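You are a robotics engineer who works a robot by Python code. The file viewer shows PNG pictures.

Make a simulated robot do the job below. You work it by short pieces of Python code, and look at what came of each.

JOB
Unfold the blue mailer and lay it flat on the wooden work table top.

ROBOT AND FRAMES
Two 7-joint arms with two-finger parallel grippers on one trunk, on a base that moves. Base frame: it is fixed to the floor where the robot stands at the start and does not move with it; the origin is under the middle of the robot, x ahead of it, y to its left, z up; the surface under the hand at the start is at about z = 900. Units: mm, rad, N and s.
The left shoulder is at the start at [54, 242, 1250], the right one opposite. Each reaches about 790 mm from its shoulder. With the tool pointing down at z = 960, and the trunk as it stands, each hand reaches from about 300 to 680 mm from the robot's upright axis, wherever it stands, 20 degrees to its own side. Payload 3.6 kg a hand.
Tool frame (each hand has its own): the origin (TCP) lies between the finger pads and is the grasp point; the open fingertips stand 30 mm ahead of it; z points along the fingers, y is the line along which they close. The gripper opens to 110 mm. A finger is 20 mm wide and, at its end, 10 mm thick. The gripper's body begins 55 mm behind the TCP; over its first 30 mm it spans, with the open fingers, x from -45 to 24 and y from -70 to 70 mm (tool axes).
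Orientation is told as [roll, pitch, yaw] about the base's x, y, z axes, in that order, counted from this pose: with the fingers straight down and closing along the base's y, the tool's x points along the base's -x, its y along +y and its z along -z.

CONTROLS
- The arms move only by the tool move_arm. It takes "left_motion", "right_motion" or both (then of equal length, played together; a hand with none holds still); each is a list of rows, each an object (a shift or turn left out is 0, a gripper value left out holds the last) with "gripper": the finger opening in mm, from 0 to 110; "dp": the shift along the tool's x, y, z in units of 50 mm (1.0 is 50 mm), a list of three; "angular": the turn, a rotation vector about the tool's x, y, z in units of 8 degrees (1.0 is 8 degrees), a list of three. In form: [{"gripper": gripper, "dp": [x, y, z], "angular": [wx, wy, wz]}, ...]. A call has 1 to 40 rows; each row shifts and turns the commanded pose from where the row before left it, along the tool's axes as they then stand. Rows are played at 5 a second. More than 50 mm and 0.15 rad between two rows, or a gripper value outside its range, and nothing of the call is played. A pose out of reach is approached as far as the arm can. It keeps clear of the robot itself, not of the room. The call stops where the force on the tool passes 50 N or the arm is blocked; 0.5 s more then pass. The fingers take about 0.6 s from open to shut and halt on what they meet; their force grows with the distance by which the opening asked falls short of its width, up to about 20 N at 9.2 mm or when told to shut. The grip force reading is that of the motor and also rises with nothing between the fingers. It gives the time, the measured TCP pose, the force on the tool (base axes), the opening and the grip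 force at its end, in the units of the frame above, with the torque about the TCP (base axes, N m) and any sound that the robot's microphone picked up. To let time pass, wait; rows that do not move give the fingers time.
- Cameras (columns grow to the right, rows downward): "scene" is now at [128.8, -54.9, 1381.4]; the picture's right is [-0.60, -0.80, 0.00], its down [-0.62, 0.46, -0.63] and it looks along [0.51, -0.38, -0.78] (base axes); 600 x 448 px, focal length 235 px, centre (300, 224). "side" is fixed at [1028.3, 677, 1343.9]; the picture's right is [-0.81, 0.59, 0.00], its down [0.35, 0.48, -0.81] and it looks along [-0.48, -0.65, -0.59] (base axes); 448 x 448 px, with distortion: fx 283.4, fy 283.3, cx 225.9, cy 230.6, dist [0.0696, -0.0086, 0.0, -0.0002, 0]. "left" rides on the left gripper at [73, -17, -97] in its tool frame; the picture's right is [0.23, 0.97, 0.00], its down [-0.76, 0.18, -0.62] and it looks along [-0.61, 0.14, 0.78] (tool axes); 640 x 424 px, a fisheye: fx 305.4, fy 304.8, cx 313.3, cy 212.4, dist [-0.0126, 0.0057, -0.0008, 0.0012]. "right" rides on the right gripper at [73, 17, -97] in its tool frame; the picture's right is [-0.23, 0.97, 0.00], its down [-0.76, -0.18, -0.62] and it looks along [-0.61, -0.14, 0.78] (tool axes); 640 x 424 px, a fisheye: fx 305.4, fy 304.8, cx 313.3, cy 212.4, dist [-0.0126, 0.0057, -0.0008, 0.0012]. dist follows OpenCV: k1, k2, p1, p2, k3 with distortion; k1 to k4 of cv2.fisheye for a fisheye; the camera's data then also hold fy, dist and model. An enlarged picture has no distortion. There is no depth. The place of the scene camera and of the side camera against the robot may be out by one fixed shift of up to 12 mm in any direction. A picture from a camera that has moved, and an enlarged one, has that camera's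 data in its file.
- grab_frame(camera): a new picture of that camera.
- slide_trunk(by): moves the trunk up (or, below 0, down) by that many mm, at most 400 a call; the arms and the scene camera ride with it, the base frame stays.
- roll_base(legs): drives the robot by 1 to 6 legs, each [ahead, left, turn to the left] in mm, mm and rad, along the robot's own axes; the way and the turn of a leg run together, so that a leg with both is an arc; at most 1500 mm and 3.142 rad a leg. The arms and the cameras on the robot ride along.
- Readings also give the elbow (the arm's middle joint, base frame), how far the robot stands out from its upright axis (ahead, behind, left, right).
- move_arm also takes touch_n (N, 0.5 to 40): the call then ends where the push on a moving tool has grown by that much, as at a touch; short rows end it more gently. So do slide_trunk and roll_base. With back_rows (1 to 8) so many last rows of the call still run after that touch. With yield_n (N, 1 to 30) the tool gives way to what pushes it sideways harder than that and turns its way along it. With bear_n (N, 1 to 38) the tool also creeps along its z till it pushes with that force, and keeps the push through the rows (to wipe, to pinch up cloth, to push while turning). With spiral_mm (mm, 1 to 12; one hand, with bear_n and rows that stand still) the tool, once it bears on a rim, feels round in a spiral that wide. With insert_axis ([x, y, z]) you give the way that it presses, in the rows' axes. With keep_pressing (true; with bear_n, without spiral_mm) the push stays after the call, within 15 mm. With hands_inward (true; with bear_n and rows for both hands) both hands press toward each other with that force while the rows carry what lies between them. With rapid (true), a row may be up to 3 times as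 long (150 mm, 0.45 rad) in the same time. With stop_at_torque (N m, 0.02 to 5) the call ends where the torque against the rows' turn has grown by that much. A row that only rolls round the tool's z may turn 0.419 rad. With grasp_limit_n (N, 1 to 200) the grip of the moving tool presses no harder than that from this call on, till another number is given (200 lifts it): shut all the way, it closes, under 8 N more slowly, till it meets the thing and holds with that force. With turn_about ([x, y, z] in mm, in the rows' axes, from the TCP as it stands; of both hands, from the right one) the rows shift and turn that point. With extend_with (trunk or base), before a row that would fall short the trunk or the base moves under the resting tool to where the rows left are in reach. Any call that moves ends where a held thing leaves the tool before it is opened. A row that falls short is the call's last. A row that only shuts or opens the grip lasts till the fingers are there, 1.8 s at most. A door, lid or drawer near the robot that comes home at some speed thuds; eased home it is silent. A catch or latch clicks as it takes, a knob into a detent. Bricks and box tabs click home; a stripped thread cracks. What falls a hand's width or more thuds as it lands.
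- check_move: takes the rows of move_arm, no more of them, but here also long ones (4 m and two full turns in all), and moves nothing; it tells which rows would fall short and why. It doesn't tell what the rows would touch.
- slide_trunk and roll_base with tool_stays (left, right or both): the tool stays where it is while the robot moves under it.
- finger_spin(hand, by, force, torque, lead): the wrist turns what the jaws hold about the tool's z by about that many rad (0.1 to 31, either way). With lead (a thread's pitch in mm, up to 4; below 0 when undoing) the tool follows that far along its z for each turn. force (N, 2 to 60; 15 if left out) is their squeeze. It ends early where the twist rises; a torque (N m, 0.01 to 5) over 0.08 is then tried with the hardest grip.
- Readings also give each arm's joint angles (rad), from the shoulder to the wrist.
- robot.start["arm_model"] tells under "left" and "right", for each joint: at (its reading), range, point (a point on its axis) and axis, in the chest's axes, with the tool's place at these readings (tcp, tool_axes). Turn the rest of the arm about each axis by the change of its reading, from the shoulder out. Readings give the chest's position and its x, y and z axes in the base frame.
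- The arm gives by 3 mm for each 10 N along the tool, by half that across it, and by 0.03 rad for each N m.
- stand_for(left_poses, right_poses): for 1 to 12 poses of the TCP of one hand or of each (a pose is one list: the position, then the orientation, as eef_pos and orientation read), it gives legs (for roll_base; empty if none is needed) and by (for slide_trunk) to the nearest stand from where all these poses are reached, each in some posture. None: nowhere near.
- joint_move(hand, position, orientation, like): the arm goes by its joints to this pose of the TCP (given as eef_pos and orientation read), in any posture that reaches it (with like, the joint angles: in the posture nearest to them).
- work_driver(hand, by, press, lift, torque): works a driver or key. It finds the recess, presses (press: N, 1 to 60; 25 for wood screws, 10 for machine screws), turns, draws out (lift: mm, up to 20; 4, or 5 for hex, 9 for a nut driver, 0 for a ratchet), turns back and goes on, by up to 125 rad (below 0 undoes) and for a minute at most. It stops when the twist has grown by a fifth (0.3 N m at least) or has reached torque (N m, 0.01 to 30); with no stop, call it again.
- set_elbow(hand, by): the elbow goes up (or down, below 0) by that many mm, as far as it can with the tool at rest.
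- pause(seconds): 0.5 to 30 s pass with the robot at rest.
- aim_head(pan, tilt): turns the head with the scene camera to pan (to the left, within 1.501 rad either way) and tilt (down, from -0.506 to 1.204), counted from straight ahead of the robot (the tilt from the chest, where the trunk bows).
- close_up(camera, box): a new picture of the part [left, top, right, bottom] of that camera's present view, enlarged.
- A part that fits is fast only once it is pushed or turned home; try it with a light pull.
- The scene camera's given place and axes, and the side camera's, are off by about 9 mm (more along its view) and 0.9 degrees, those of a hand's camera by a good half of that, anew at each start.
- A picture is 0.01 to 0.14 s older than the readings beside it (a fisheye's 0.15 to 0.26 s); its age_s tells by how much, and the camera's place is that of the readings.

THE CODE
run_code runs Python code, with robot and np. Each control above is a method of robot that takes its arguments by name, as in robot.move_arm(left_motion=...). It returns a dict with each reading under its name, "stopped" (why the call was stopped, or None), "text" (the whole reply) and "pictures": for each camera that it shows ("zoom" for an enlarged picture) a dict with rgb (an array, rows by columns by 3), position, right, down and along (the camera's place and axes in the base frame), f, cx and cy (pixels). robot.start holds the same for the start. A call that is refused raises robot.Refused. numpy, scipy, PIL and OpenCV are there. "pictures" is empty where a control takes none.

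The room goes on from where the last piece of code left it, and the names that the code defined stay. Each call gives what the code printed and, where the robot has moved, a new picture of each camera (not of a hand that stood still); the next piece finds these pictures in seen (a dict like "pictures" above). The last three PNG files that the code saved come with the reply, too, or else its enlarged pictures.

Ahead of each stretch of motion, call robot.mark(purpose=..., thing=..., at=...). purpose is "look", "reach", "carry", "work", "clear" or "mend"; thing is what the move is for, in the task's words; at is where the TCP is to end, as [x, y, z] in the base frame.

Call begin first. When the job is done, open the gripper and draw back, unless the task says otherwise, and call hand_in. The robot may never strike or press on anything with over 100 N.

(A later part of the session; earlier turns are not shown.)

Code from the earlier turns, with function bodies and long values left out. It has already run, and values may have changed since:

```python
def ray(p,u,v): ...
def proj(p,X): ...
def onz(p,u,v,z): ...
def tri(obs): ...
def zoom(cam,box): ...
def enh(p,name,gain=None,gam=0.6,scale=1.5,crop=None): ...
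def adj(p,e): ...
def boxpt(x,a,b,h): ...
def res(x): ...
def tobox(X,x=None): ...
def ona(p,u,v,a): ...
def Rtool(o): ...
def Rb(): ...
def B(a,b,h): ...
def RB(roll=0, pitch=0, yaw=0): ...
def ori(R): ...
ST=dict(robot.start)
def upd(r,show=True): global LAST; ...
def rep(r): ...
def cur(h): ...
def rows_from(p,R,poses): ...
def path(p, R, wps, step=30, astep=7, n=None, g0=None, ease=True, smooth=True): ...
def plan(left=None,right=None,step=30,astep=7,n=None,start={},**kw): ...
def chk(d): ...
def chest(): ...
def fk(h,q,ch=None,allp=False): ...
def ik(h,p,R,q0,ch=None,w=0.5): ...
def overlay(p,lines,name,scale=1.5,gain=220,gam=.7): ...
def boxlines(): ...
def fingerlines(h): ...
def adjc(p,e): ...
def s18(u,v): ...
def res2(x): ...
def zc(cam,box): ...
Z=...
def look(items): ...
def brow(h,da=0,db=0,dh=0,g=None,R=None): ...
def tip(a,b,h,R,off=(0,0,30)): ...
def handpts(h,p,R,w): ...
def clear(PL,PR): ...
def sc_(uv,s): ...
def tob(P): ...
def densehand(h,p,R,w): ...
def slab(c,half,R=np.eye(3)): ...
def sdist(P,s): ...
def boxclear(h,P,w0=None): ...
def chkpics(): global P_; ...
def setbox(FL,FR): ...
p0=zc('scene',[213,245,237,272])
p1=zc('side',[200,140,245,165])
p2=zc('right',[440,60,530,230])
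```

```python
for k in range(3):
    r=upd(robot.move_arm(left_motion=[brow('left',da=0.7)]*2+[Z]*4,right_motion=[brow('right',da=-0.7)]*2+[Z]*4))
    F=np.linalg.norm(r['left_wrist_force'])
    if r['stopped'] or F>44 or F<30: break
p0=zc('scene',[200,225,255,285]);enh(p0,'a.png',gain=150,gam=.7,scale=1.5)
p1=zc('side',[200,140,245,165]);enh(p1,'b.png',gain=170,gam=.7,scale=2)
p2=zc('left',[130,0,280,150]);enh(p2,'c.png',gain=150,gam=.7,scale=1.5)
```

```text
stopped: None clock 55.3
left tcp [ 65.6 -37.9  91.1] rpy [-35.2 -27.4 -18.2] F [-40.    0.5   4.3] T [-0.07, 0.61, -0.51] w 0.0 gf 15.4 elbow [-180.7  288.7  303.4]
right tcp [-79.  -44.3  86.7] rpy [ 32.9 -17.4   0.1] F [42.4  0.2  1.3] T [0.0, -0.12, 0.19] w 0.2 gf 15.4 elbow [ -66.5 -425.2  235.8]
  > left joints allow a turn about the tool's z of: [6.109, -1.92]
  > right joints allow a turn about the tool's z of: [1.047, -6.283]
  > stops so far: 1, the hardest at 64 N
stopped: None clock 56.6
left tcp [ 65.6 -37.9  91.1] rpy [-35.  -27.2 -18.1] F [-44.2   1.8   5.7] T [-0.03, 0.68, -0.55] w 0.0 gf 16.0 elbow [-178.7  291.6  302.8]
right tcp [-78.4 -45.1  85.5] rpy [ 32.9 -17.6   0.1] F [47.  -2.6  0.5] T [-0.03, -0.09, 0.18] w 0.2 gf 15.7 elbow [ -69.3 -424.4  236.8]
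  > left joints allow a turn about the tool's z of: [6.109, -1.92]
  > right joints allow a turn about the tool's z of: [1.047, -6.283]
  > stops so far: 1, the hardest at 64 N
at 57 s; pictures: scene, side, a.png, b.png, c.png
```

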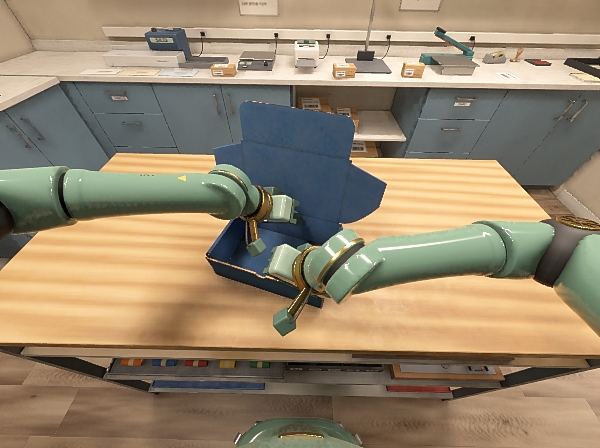

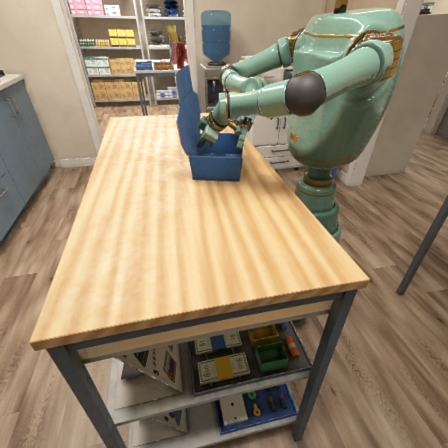

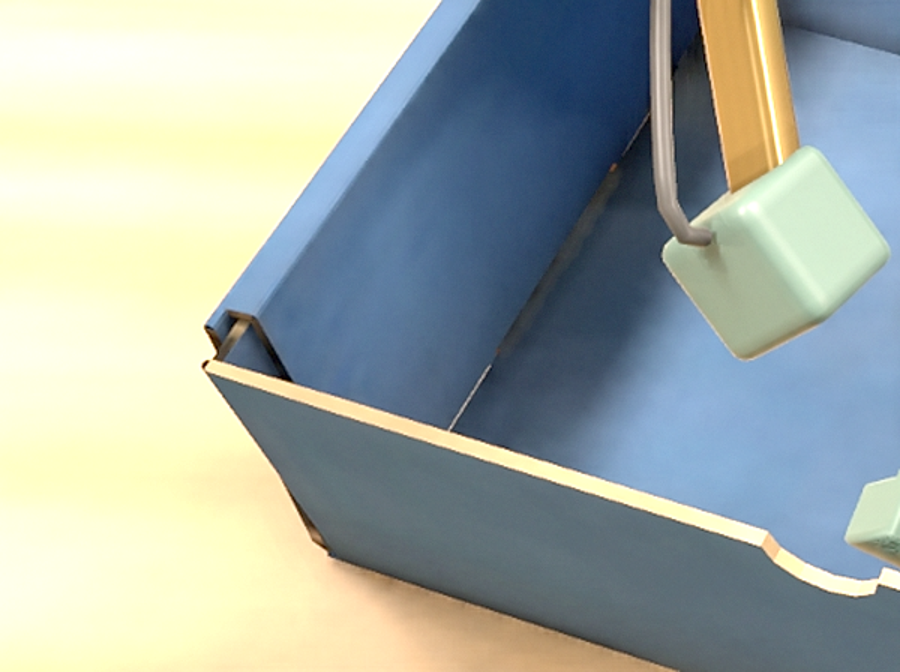

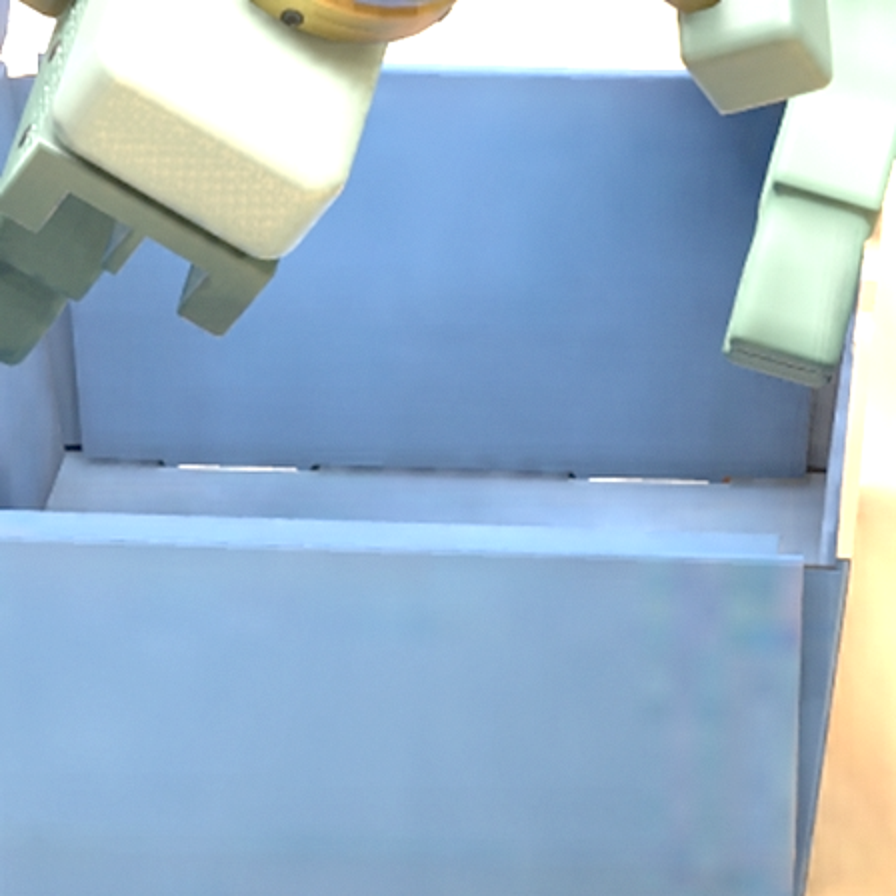

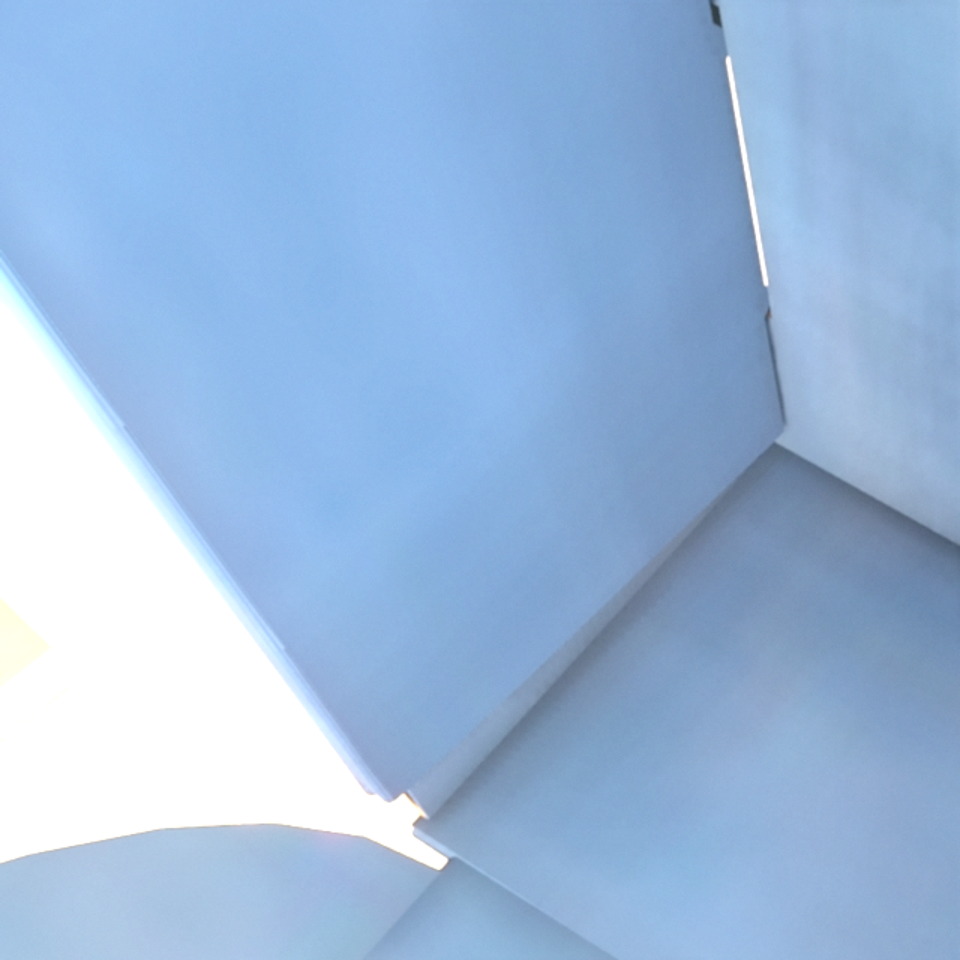

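```python
r=upd(robot.pause(seconds=5))
p0=zc('scene',[200,225,255,285]);enh(p0,'a.png',gain=150,gam=.7,scale=1.5)
p1=zc('side',[200,140,245,165]);enh(p1,'b.png',gain=170,gam=.7,scale=2)
p2=zc('left',[130,0,280,150]);enh(p2,'c.png',gain=150,gam=.7,scale=1.5)
```

```text
stopped: None clock 61.6
left tcp [ 65.8 -37.8  91.1] rpy [-35.  -27.2 -18.1] F [-44.3   1.4   4.8] T [-0.06, 0.69, -0.53] w 0.0 gf 16.0 elbow [-178.7  291.6  302.8]
right tcp [-78.7 -45.2  85.5] rpy [ 32.9 -17.5   0.1] F [45.1 -2.6  0.5] T [-0.04, -0.12, 0.23] w 0.2 gf 14.8 elbow [ -69.3 -424.4  236.8]
  > stops so far: 1, the hardest at 64 N
at 62 s; pictures: scene, side, a.png, b.png, c.png
```

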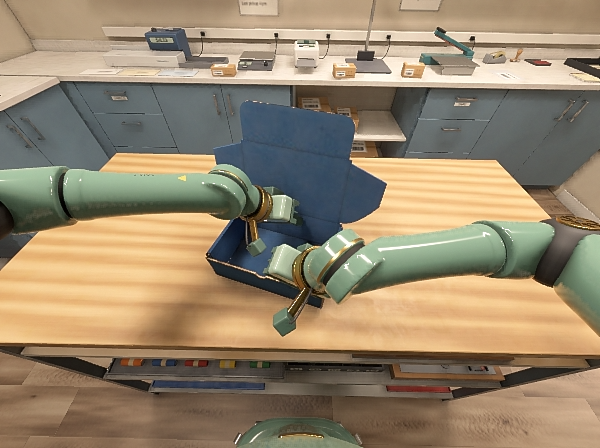

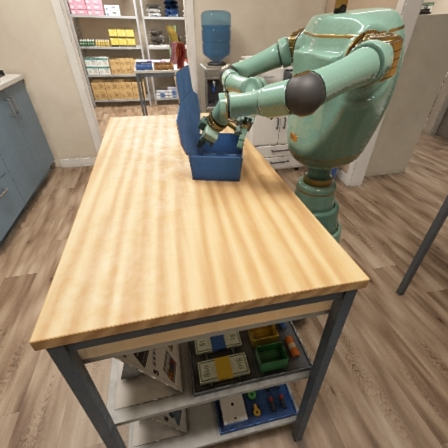

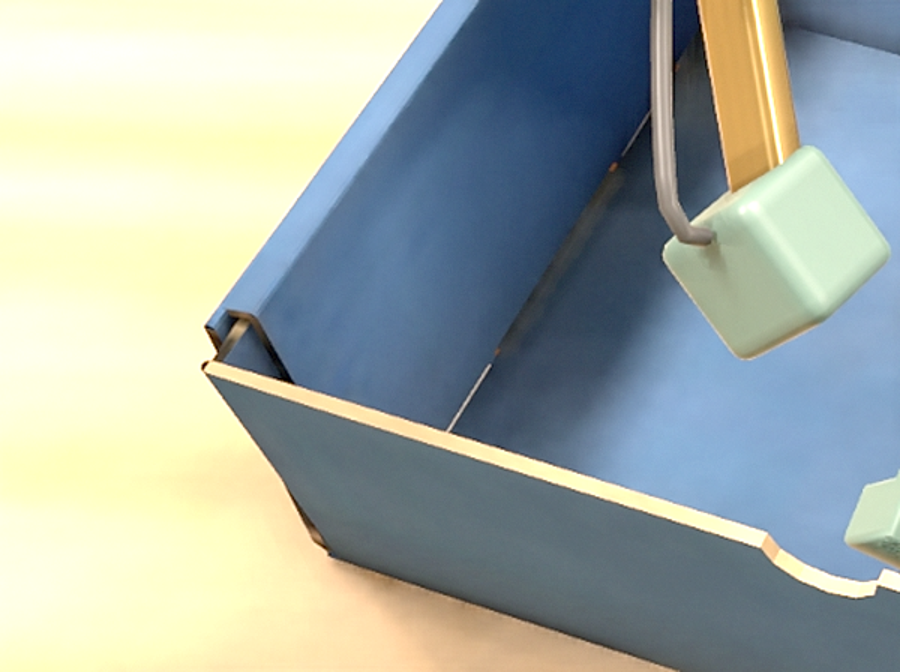

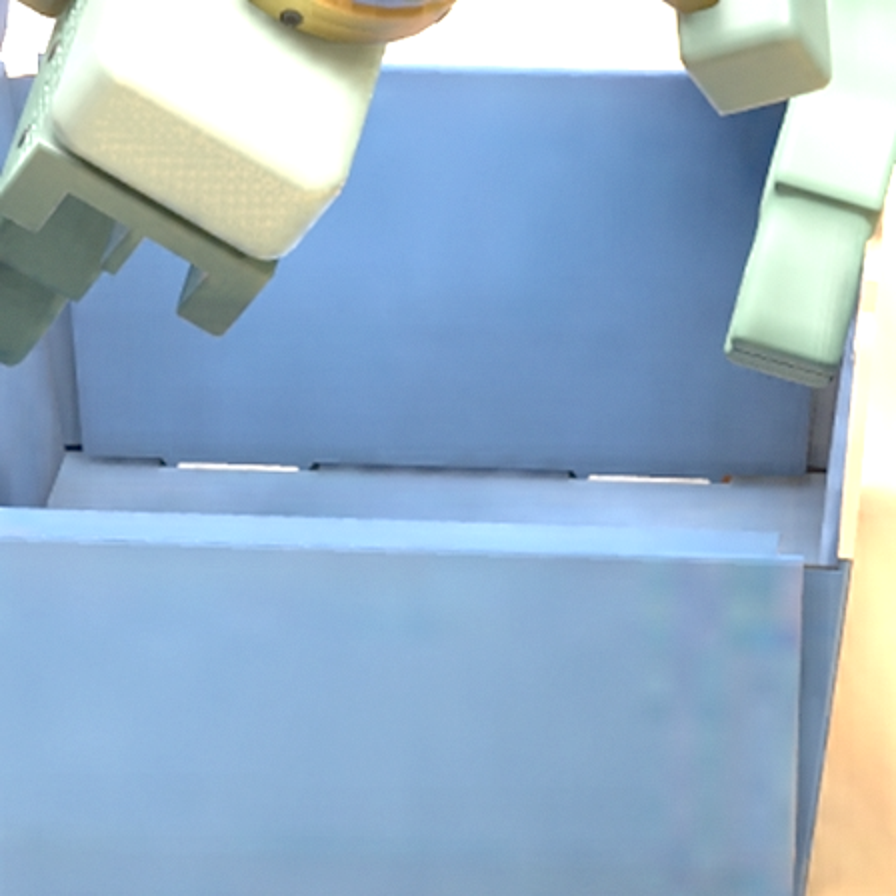

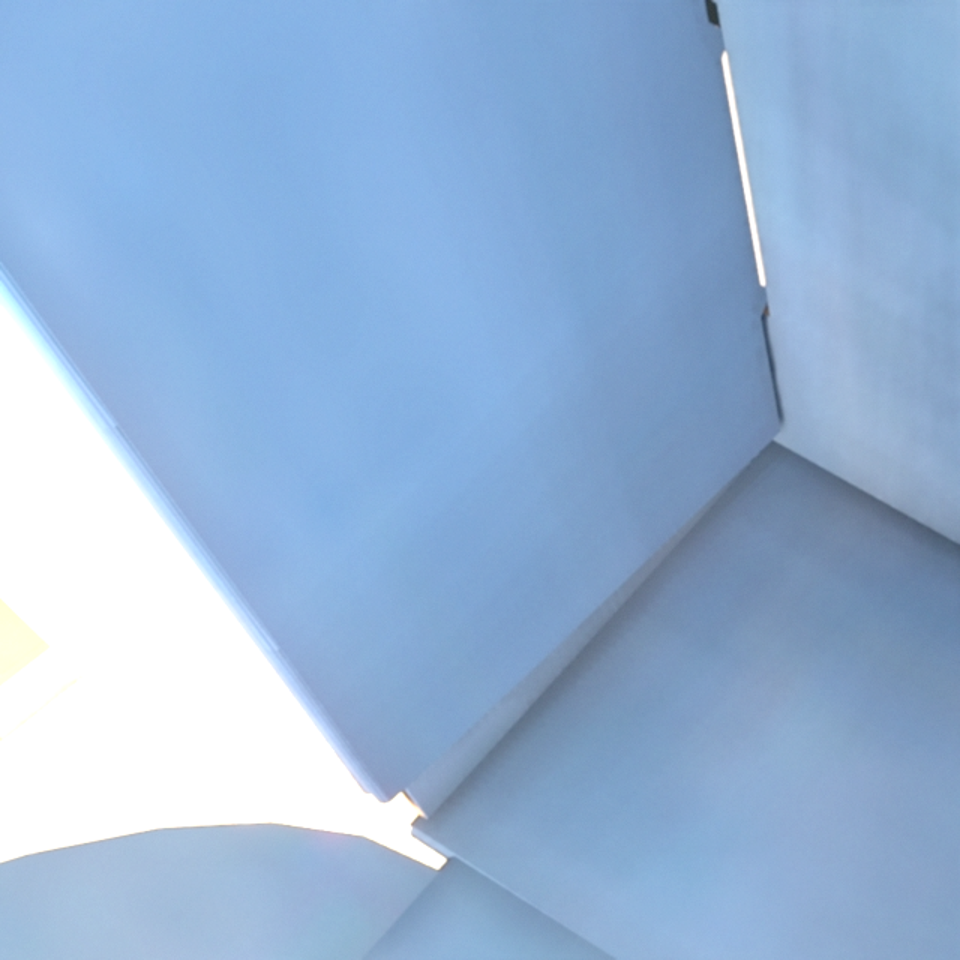

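```python
for k in range(4):
    F=max(np.linalg.norm(ST['left_wrist_force']),np.linalg.norm(ST['right_wrist_force']))
    s=min(1.0,(47.8-F)/3.2)
    if s<0.2: break
    r=upd(robot.move_arm(left_motion=[brow('left',da=s/2)]*2+[Z]*8,right_motion=[brow('right',da=-s/2)]*2+[Z]*8))
    if r['stopped'] or np.linalg.norm(r['left_wrist_force'])<38: break
p0=zc('scene',[200,225,255,285]);enh(p0,'a.png',gain=150,gam=.7,scale=1.5)
p1=zc('side',[200,140,245,165]);enh(p1,'b.png',gain=170,gam=.7,scale=2)
p2=zc('left',[215,0,275,60]);enh(p2,'c.png',gain=150,gam=.7,scale=1.5)
```

```text
stopped: None clock 63.7
left tcp [ 65.4 -38.5  91. ] rpy [-35.  -27.1 -18. ] F [-46.9   2.1   5.2] T [-0.03, 0.68, -0.52] w 0.0 gf 15.1 elbow [-180.9  290.9  302.5]
right tcp [-80.2 -45.1  87. ] rpy [ 32.8 -17.6   0. ] F [46.4 -0.6 -2.3] T [0.01, -0.13, 0.15] w 0.2 gf 15.4 elbow [ -69.3 -424.4  236.8]
  > left joints allow a turn about the tool's z of: [6.109, -1.92]
  > right joints allow a turn about the tool's z of: [1.047, -6.283]
  > stops so far: 1, the hardest at 64 N
at 64 s; pictures: scene, side, a.png, b.png, c.png
```

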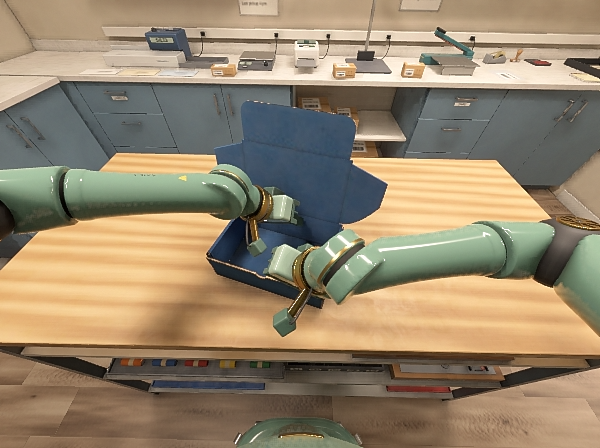

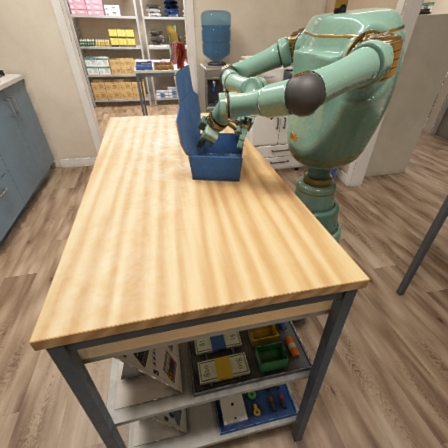

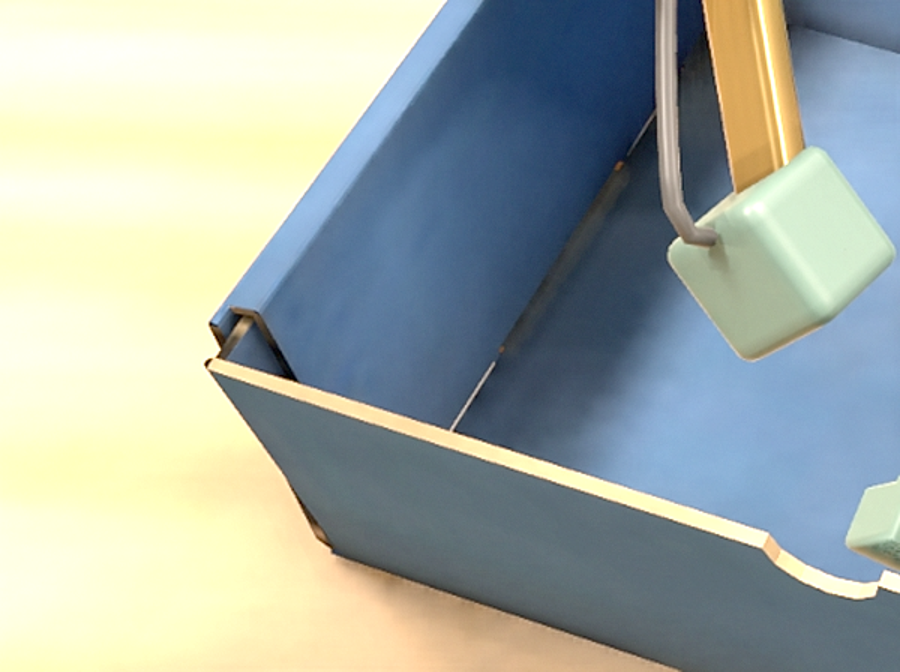

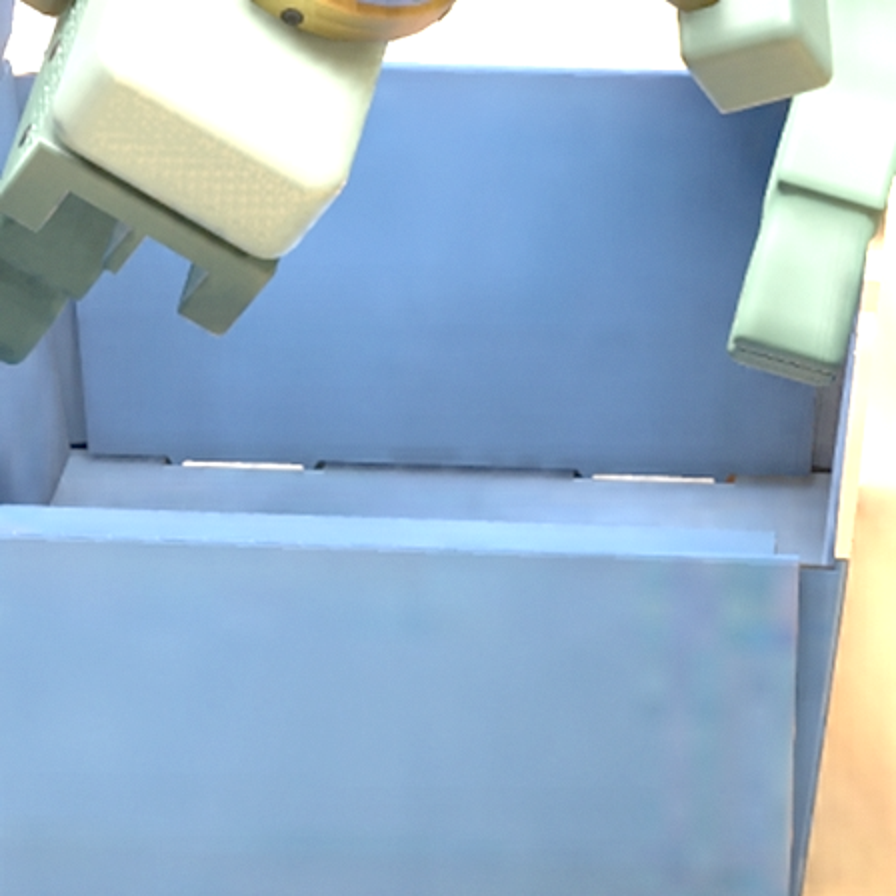

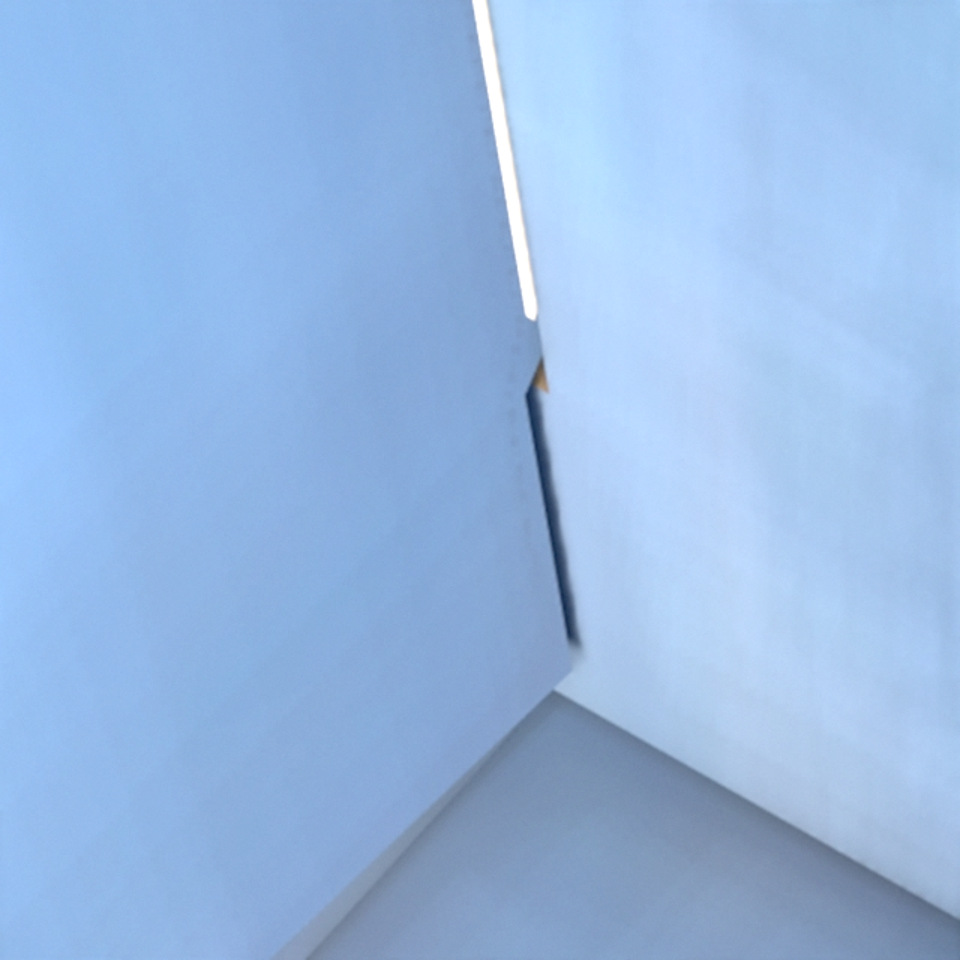

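```python
r=upd(robot.pause(seconds=20))
p1=zc('side',[200,140,245,165]);enh(p1,'b.png',gain=170,gam=.7,scale=2)
p2=zc('left',[215,0,275,60]);enh(p2,'c.png',gain=150,gam=.7,scale=1.5)
print(p2['f'],tobox(p2['position']))
```

```text
stopped: None clock 83.7
left tcp [ 65.8 -38.3  90.9] rpy [-35.  -27.1 -18. ] F [-45.3   3.1   4.5] T [-0.02, 0.68, -0.54] w 0.0 gf 15.8 elbow [-180.9  290.9  302.5]
right tcp [-80.2 -45.4  87.2] rpy [ 32.8 -17.5   0. ] F [45.3 -0.9 -1.7] T [-0.02, -0.15, 0.15] w 0.2 gf 15.6 elbow [ -69.3 -424.4  236.8]
  > stops so far: 1, the hardest at 64 N
1928.0 [-48.3  -2.4 127.6]
at 84 s; pictures: scene, side, b.png, c.png
```

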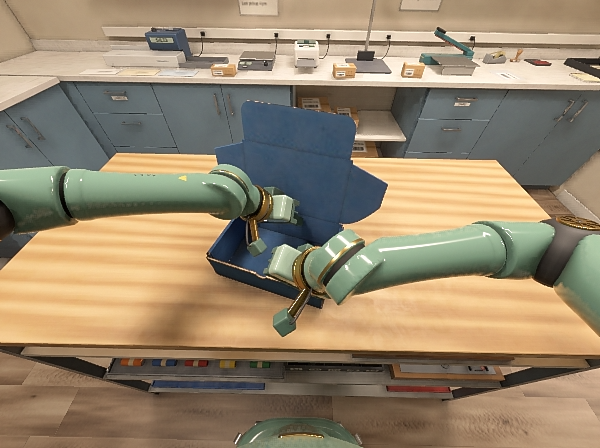

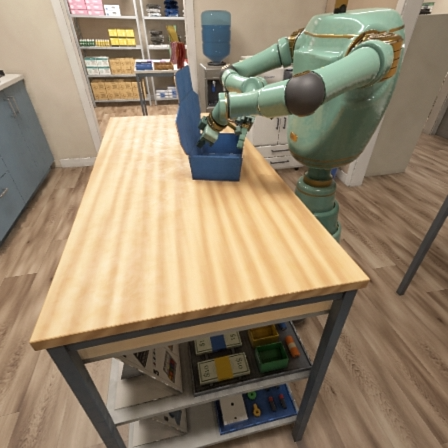

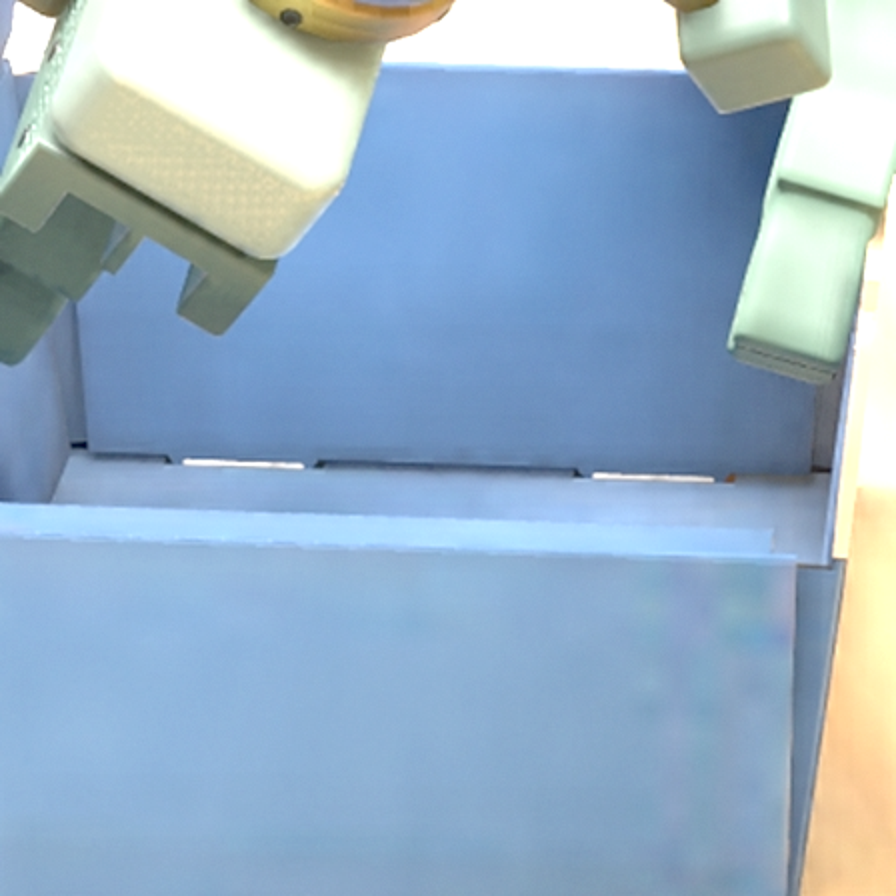

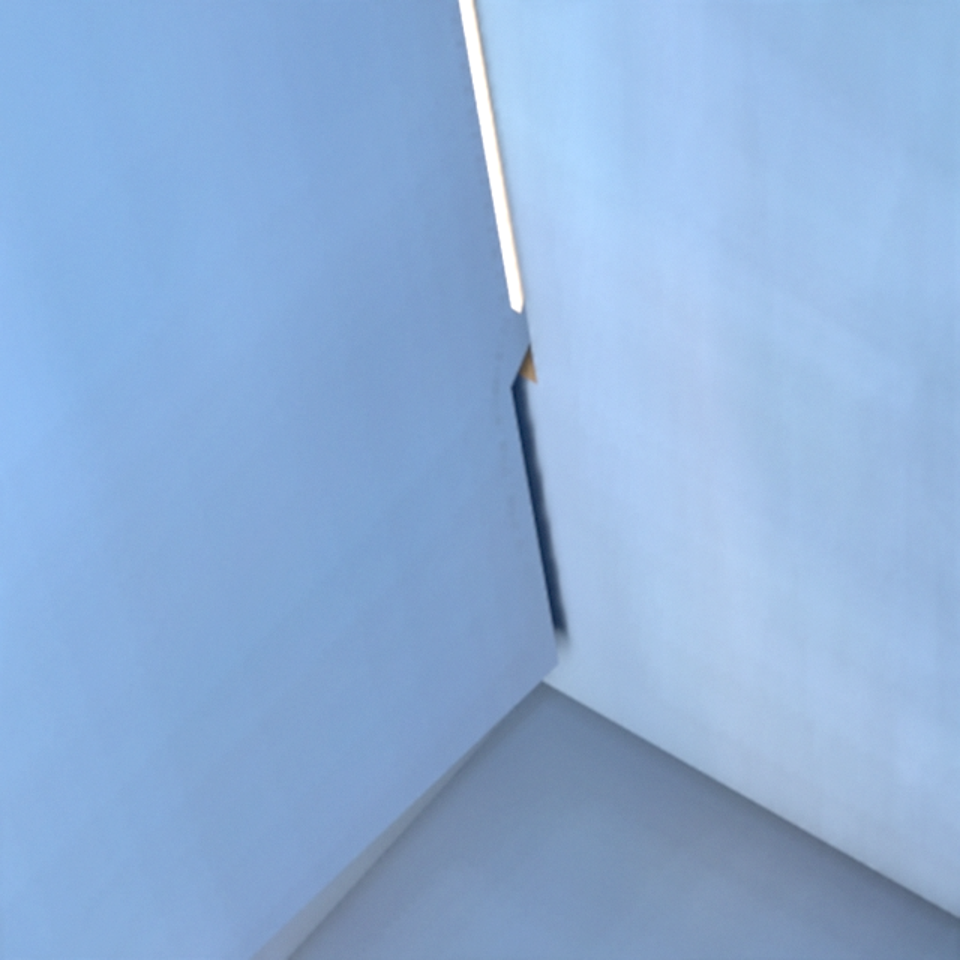

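```python
def Fm(): return max(np.linalg.norm(ST['left_wrist_force']),np.linalg.norm(ST['right_wrist_force']))
tot=0
for k in range(5):
    s=min(1.0,(47.9-Fm())/3.2)
    if s>=0.15:
        tot+=s
        r=upd(robot.move_arm(left_motion=[brow('left',da=s/2)]*2+[Z]*23,right_motion=[brow('right',da=-s/2)]*2+[Z]*23),False)
    else: r=upd(robot.pause(seconds=5),False)
    print(round(s,2),round(tot,2),r['stopped'],round(Fm(),1),tobox(r['left_eef_pos'])[0]-tobox(r['right_eef_pos'])[0],[l for l in r['text'].split('\n') if 'sound' in l.lower() or 'heard' in l.lower()])
    if r['stopped'] or Fm()<40: break
p0=zc('scene',[200,225,255,285]);enh(p0,'a.png',gain=150,gam=.7,scale=1.5)
p1=zc('side',[200,140,245,165]);enh(p1,'b.png',gain=170,gam=.7,scale=2)
p2=zc('left',[215,0,275,60]);enh(p2,'c.png',gain=150,gam=.7,scale=1.5)
```

```text
0.71 0.71 None 48.3 145.98564535010507 []
-0.13 0.71 None 47.6 146.15642055383992 []
0.11 0.71 None 48.4 146.15642055383992 []
-0.16 0.71 None 48.5 146.24180815570736 []
-0.2 0.71 None 48.4 146.24180815570736 []
at 109 s; pictures: scene, side, a.png, b.png, c.png
```

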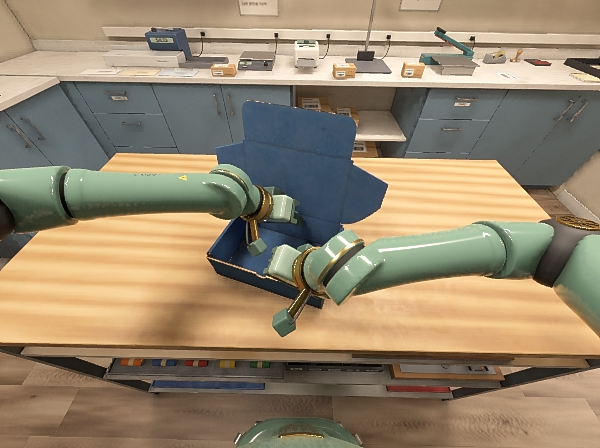

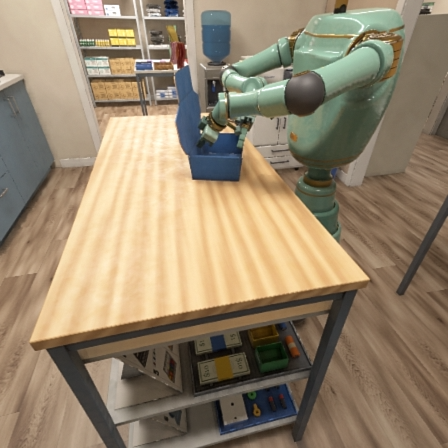

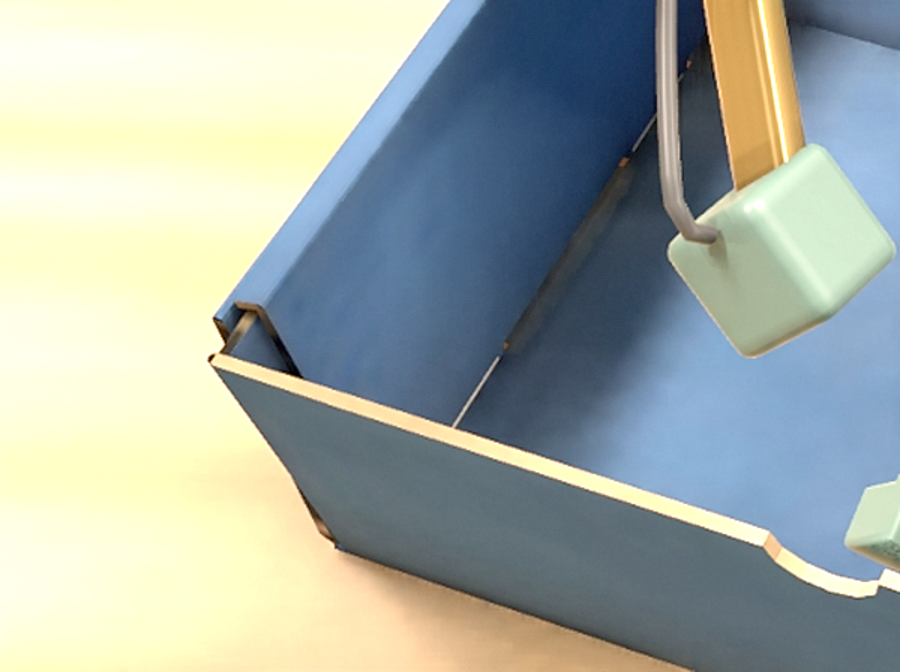

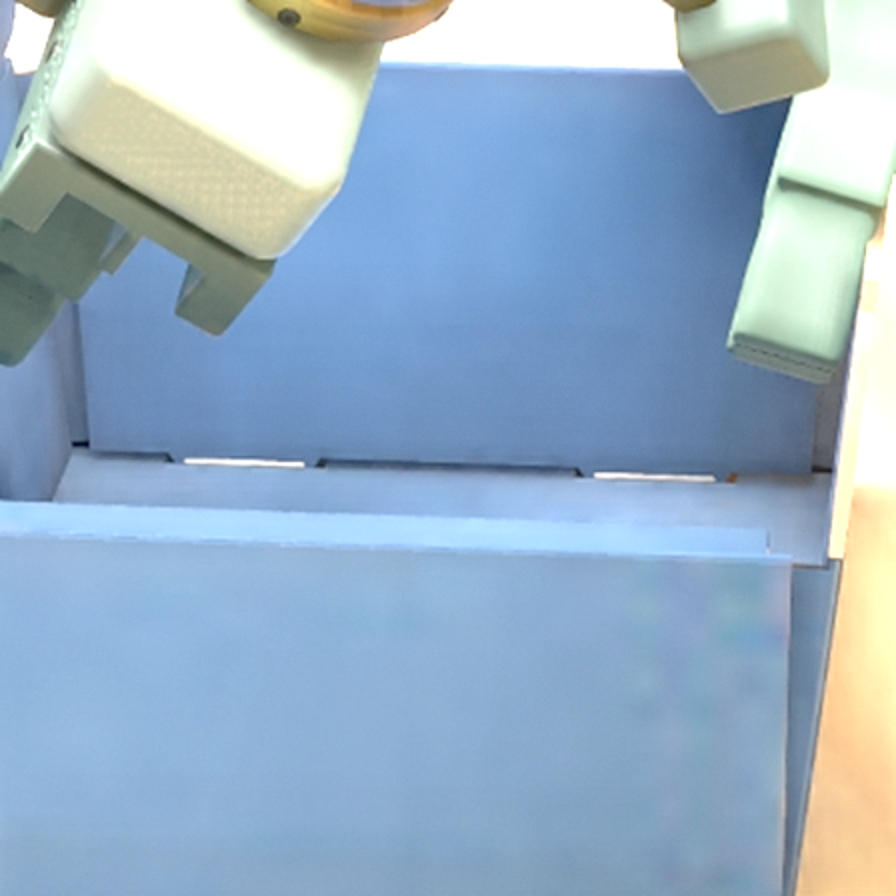

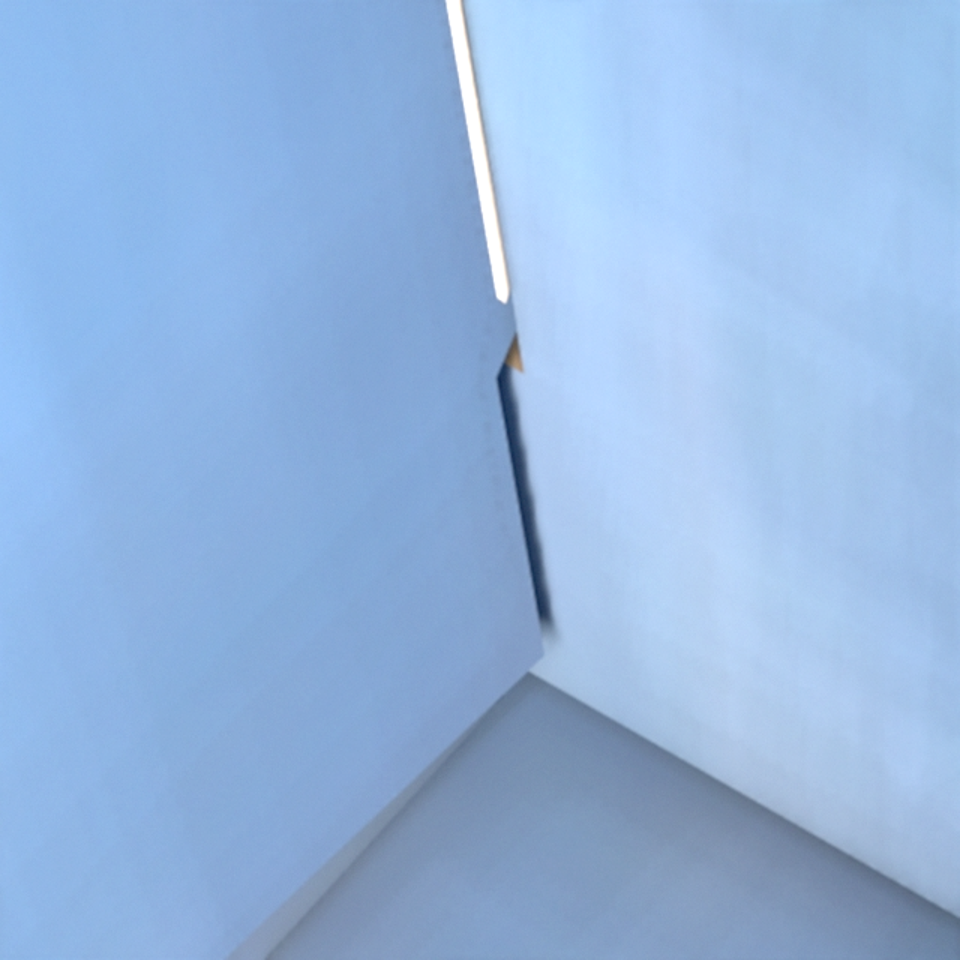

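```python
p,R=cur('left');print('left corners',[tobox(p+R@np.array(v)) for v in[(-10,10,30),(-10,-10,30)]])
r=upd(robot.move_arm(left_motion=[brow('left',da=-4.5)]*4+[brow('left',da=-1,dh=4.5)]*2,right_motion=[brow('right',da=3.6)]*4+[Z]*2))
p,R=cur('left');print('left corners',[tobox(p+R@np.array(v)) for v in[(-10,10,30),(-10,-10,30)]])
p0=zc('scene',[195,200,350,315]);enh(p0,'a.png',gain=150,gam=.7,scale=1.6)
p1=zc('side',[185,125,255,190]);enh(p1,'b.png',gain=170,gam=.7,scale=2)
p2=zc('left',[140,0,400,230]);enh(p2,'c.png',gain=130,gam=.7,scale=1.5)
```

```text
left corners [array([ 90.9, -45.1,  70. ]), array([ 85.3, -62.3,  78.6])]
stopped: None clock 110.3
left tcp [ 60.6 -36.3  96.3] rpy [-34.8 -29.2 -17.9] F [-6.2 -0.5 -0.8] T [0.0, 0.11, -0.1] w 0.0 gf 16.1 elbow [-186.8  296.5  301.2]
right tcp [-82.2 -42.   86.5] rpy [ 33.2 -15.8  -0. ] F [ 4.  -0.1  1.6] T [-0.04, 0.01, 0.02] w 0.2 gf 15.3 elbow [ -69.4 -423.1  238.2]
  > left joints allow a turn about the tool's z of: [5.934, -1.745]
  > right joints allow a turn about the tool's z of: [1.222, -6.283]
  > stops so far: 1, the hardest at 64 N
left corners [array([ 86.2, -42.4,  76.2]), array([ 80.8, -59.8,  84.6])]
at 110 s; pictures: scene, right, left, side, a.png, b.png, c.png
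```

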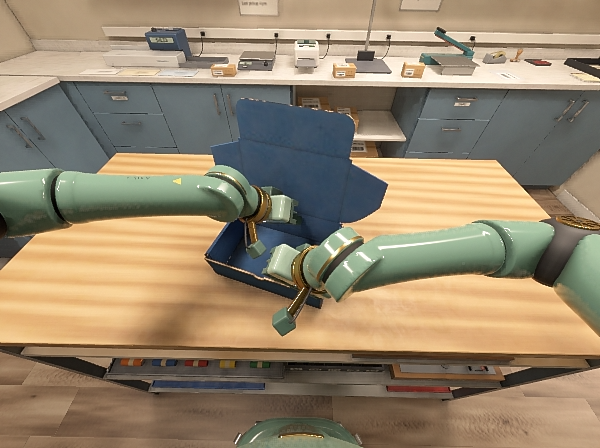

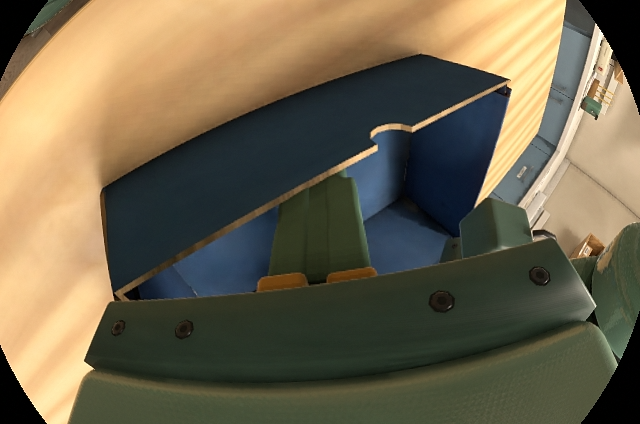

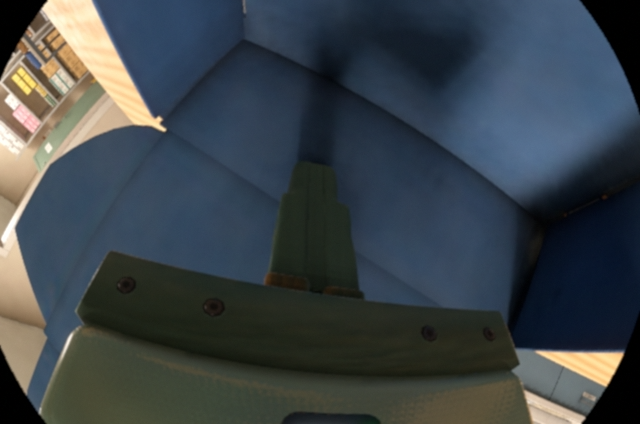

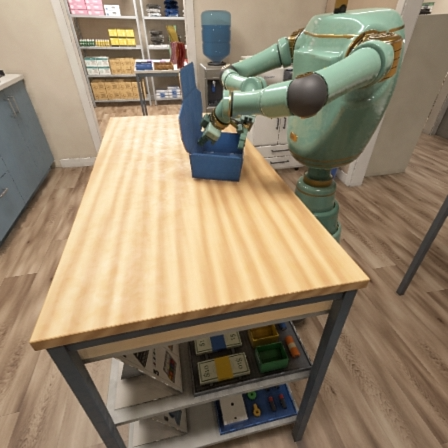

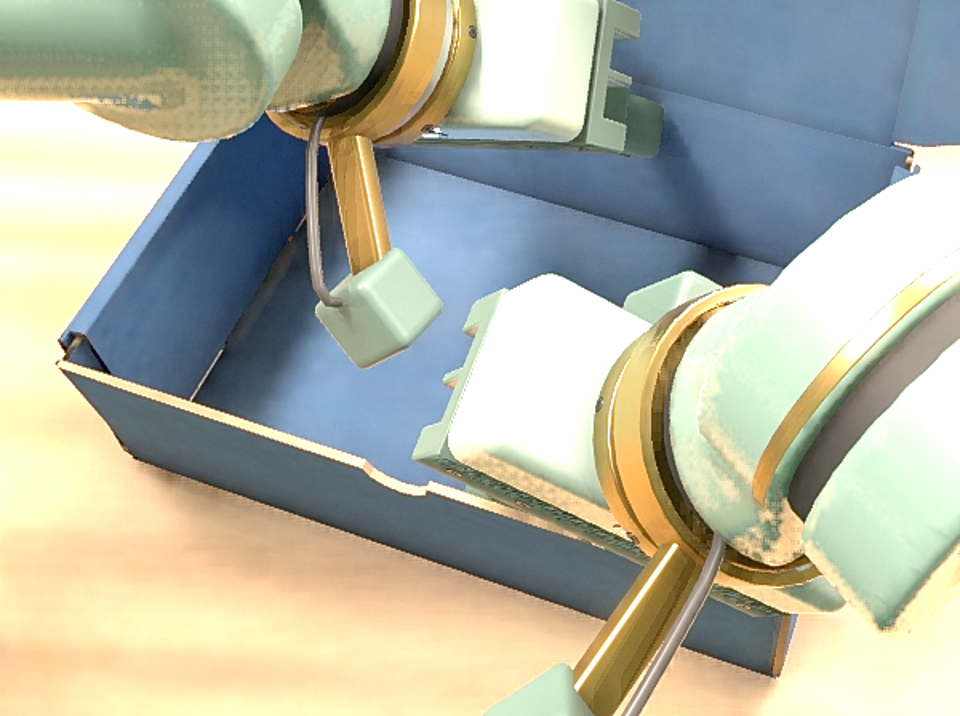

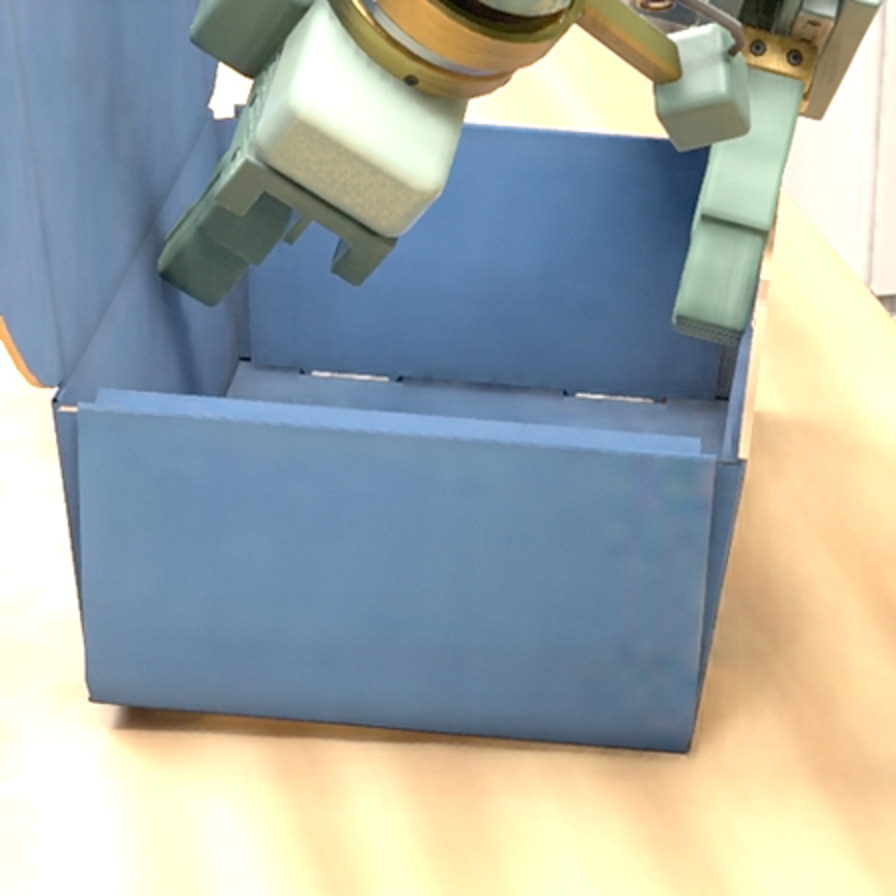

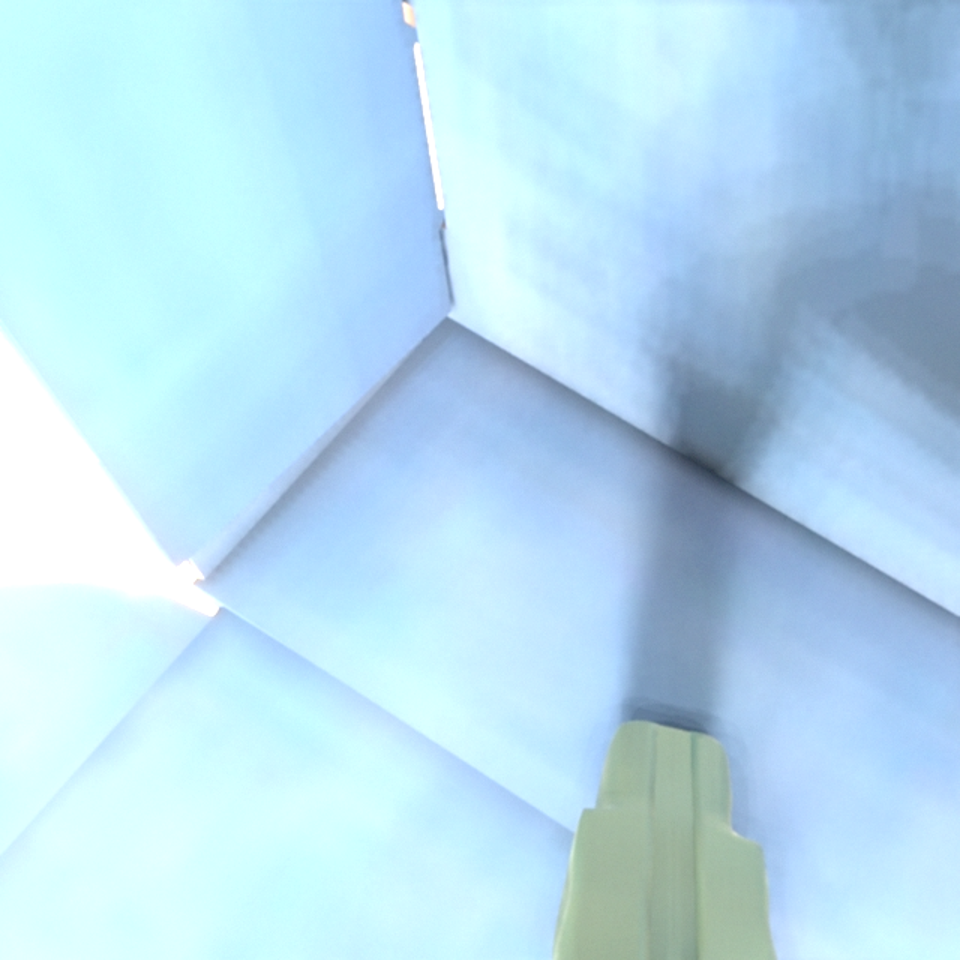

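```python
r=upd(robot.move_arm(left_motion=[brow('left',da=-2,dh=-1),brow('left',da=-3),brow('left',da=-1,dh=2),Z]))
p,R=cur('left');print('left corners',[tobox(p+R@np.array(v)) for v in[(-10,10,30),(-10,-10,30)]])
S=zc('scene',[195,185,350,315]);enh(S,'a.png',gain=150,gam=.7,scale=1.6)
D=zc('side',[185,125,255,190]);enh(D,'b.png',gain=170,gam=.7,scale=2)
Lc=zc('left',[140,20,540,360]);enh(Lc,'c.png',gain=170,gam=.7,scale=1.5)
```

```text
stopped: None clock 111.6
left tcp [ 56.9 -36.6 100.6] rpy [-34.6 -29.7 -17.9] F [ 0.2  0.4 -0.3] T [0.04, -0.02, 0.01] w 0.0 gf 15.7 elbow [-184.4  297.4  300. ]
right tcp [-84.9 -42.8  86.5] rpy [ 33.1 -15.7  -0.1] F [ 0.7 -0.3  1. ] T [-0.01, 0.04, -0.01] w 0.2 gf 15.6 elbow [ -70.9 -425.5  236.7]
  > left joints allow a turn about the tool's z of: [5.934, -1.745]
  > stops so far: 1, the hardest at 64 N
left corners [array([ 82.7, -42.6,  80.6]), array([ 77.4, -60. ,  88.9])]
at 112 s; pictures: scene, left, side, a.png, b.png, c.png
```

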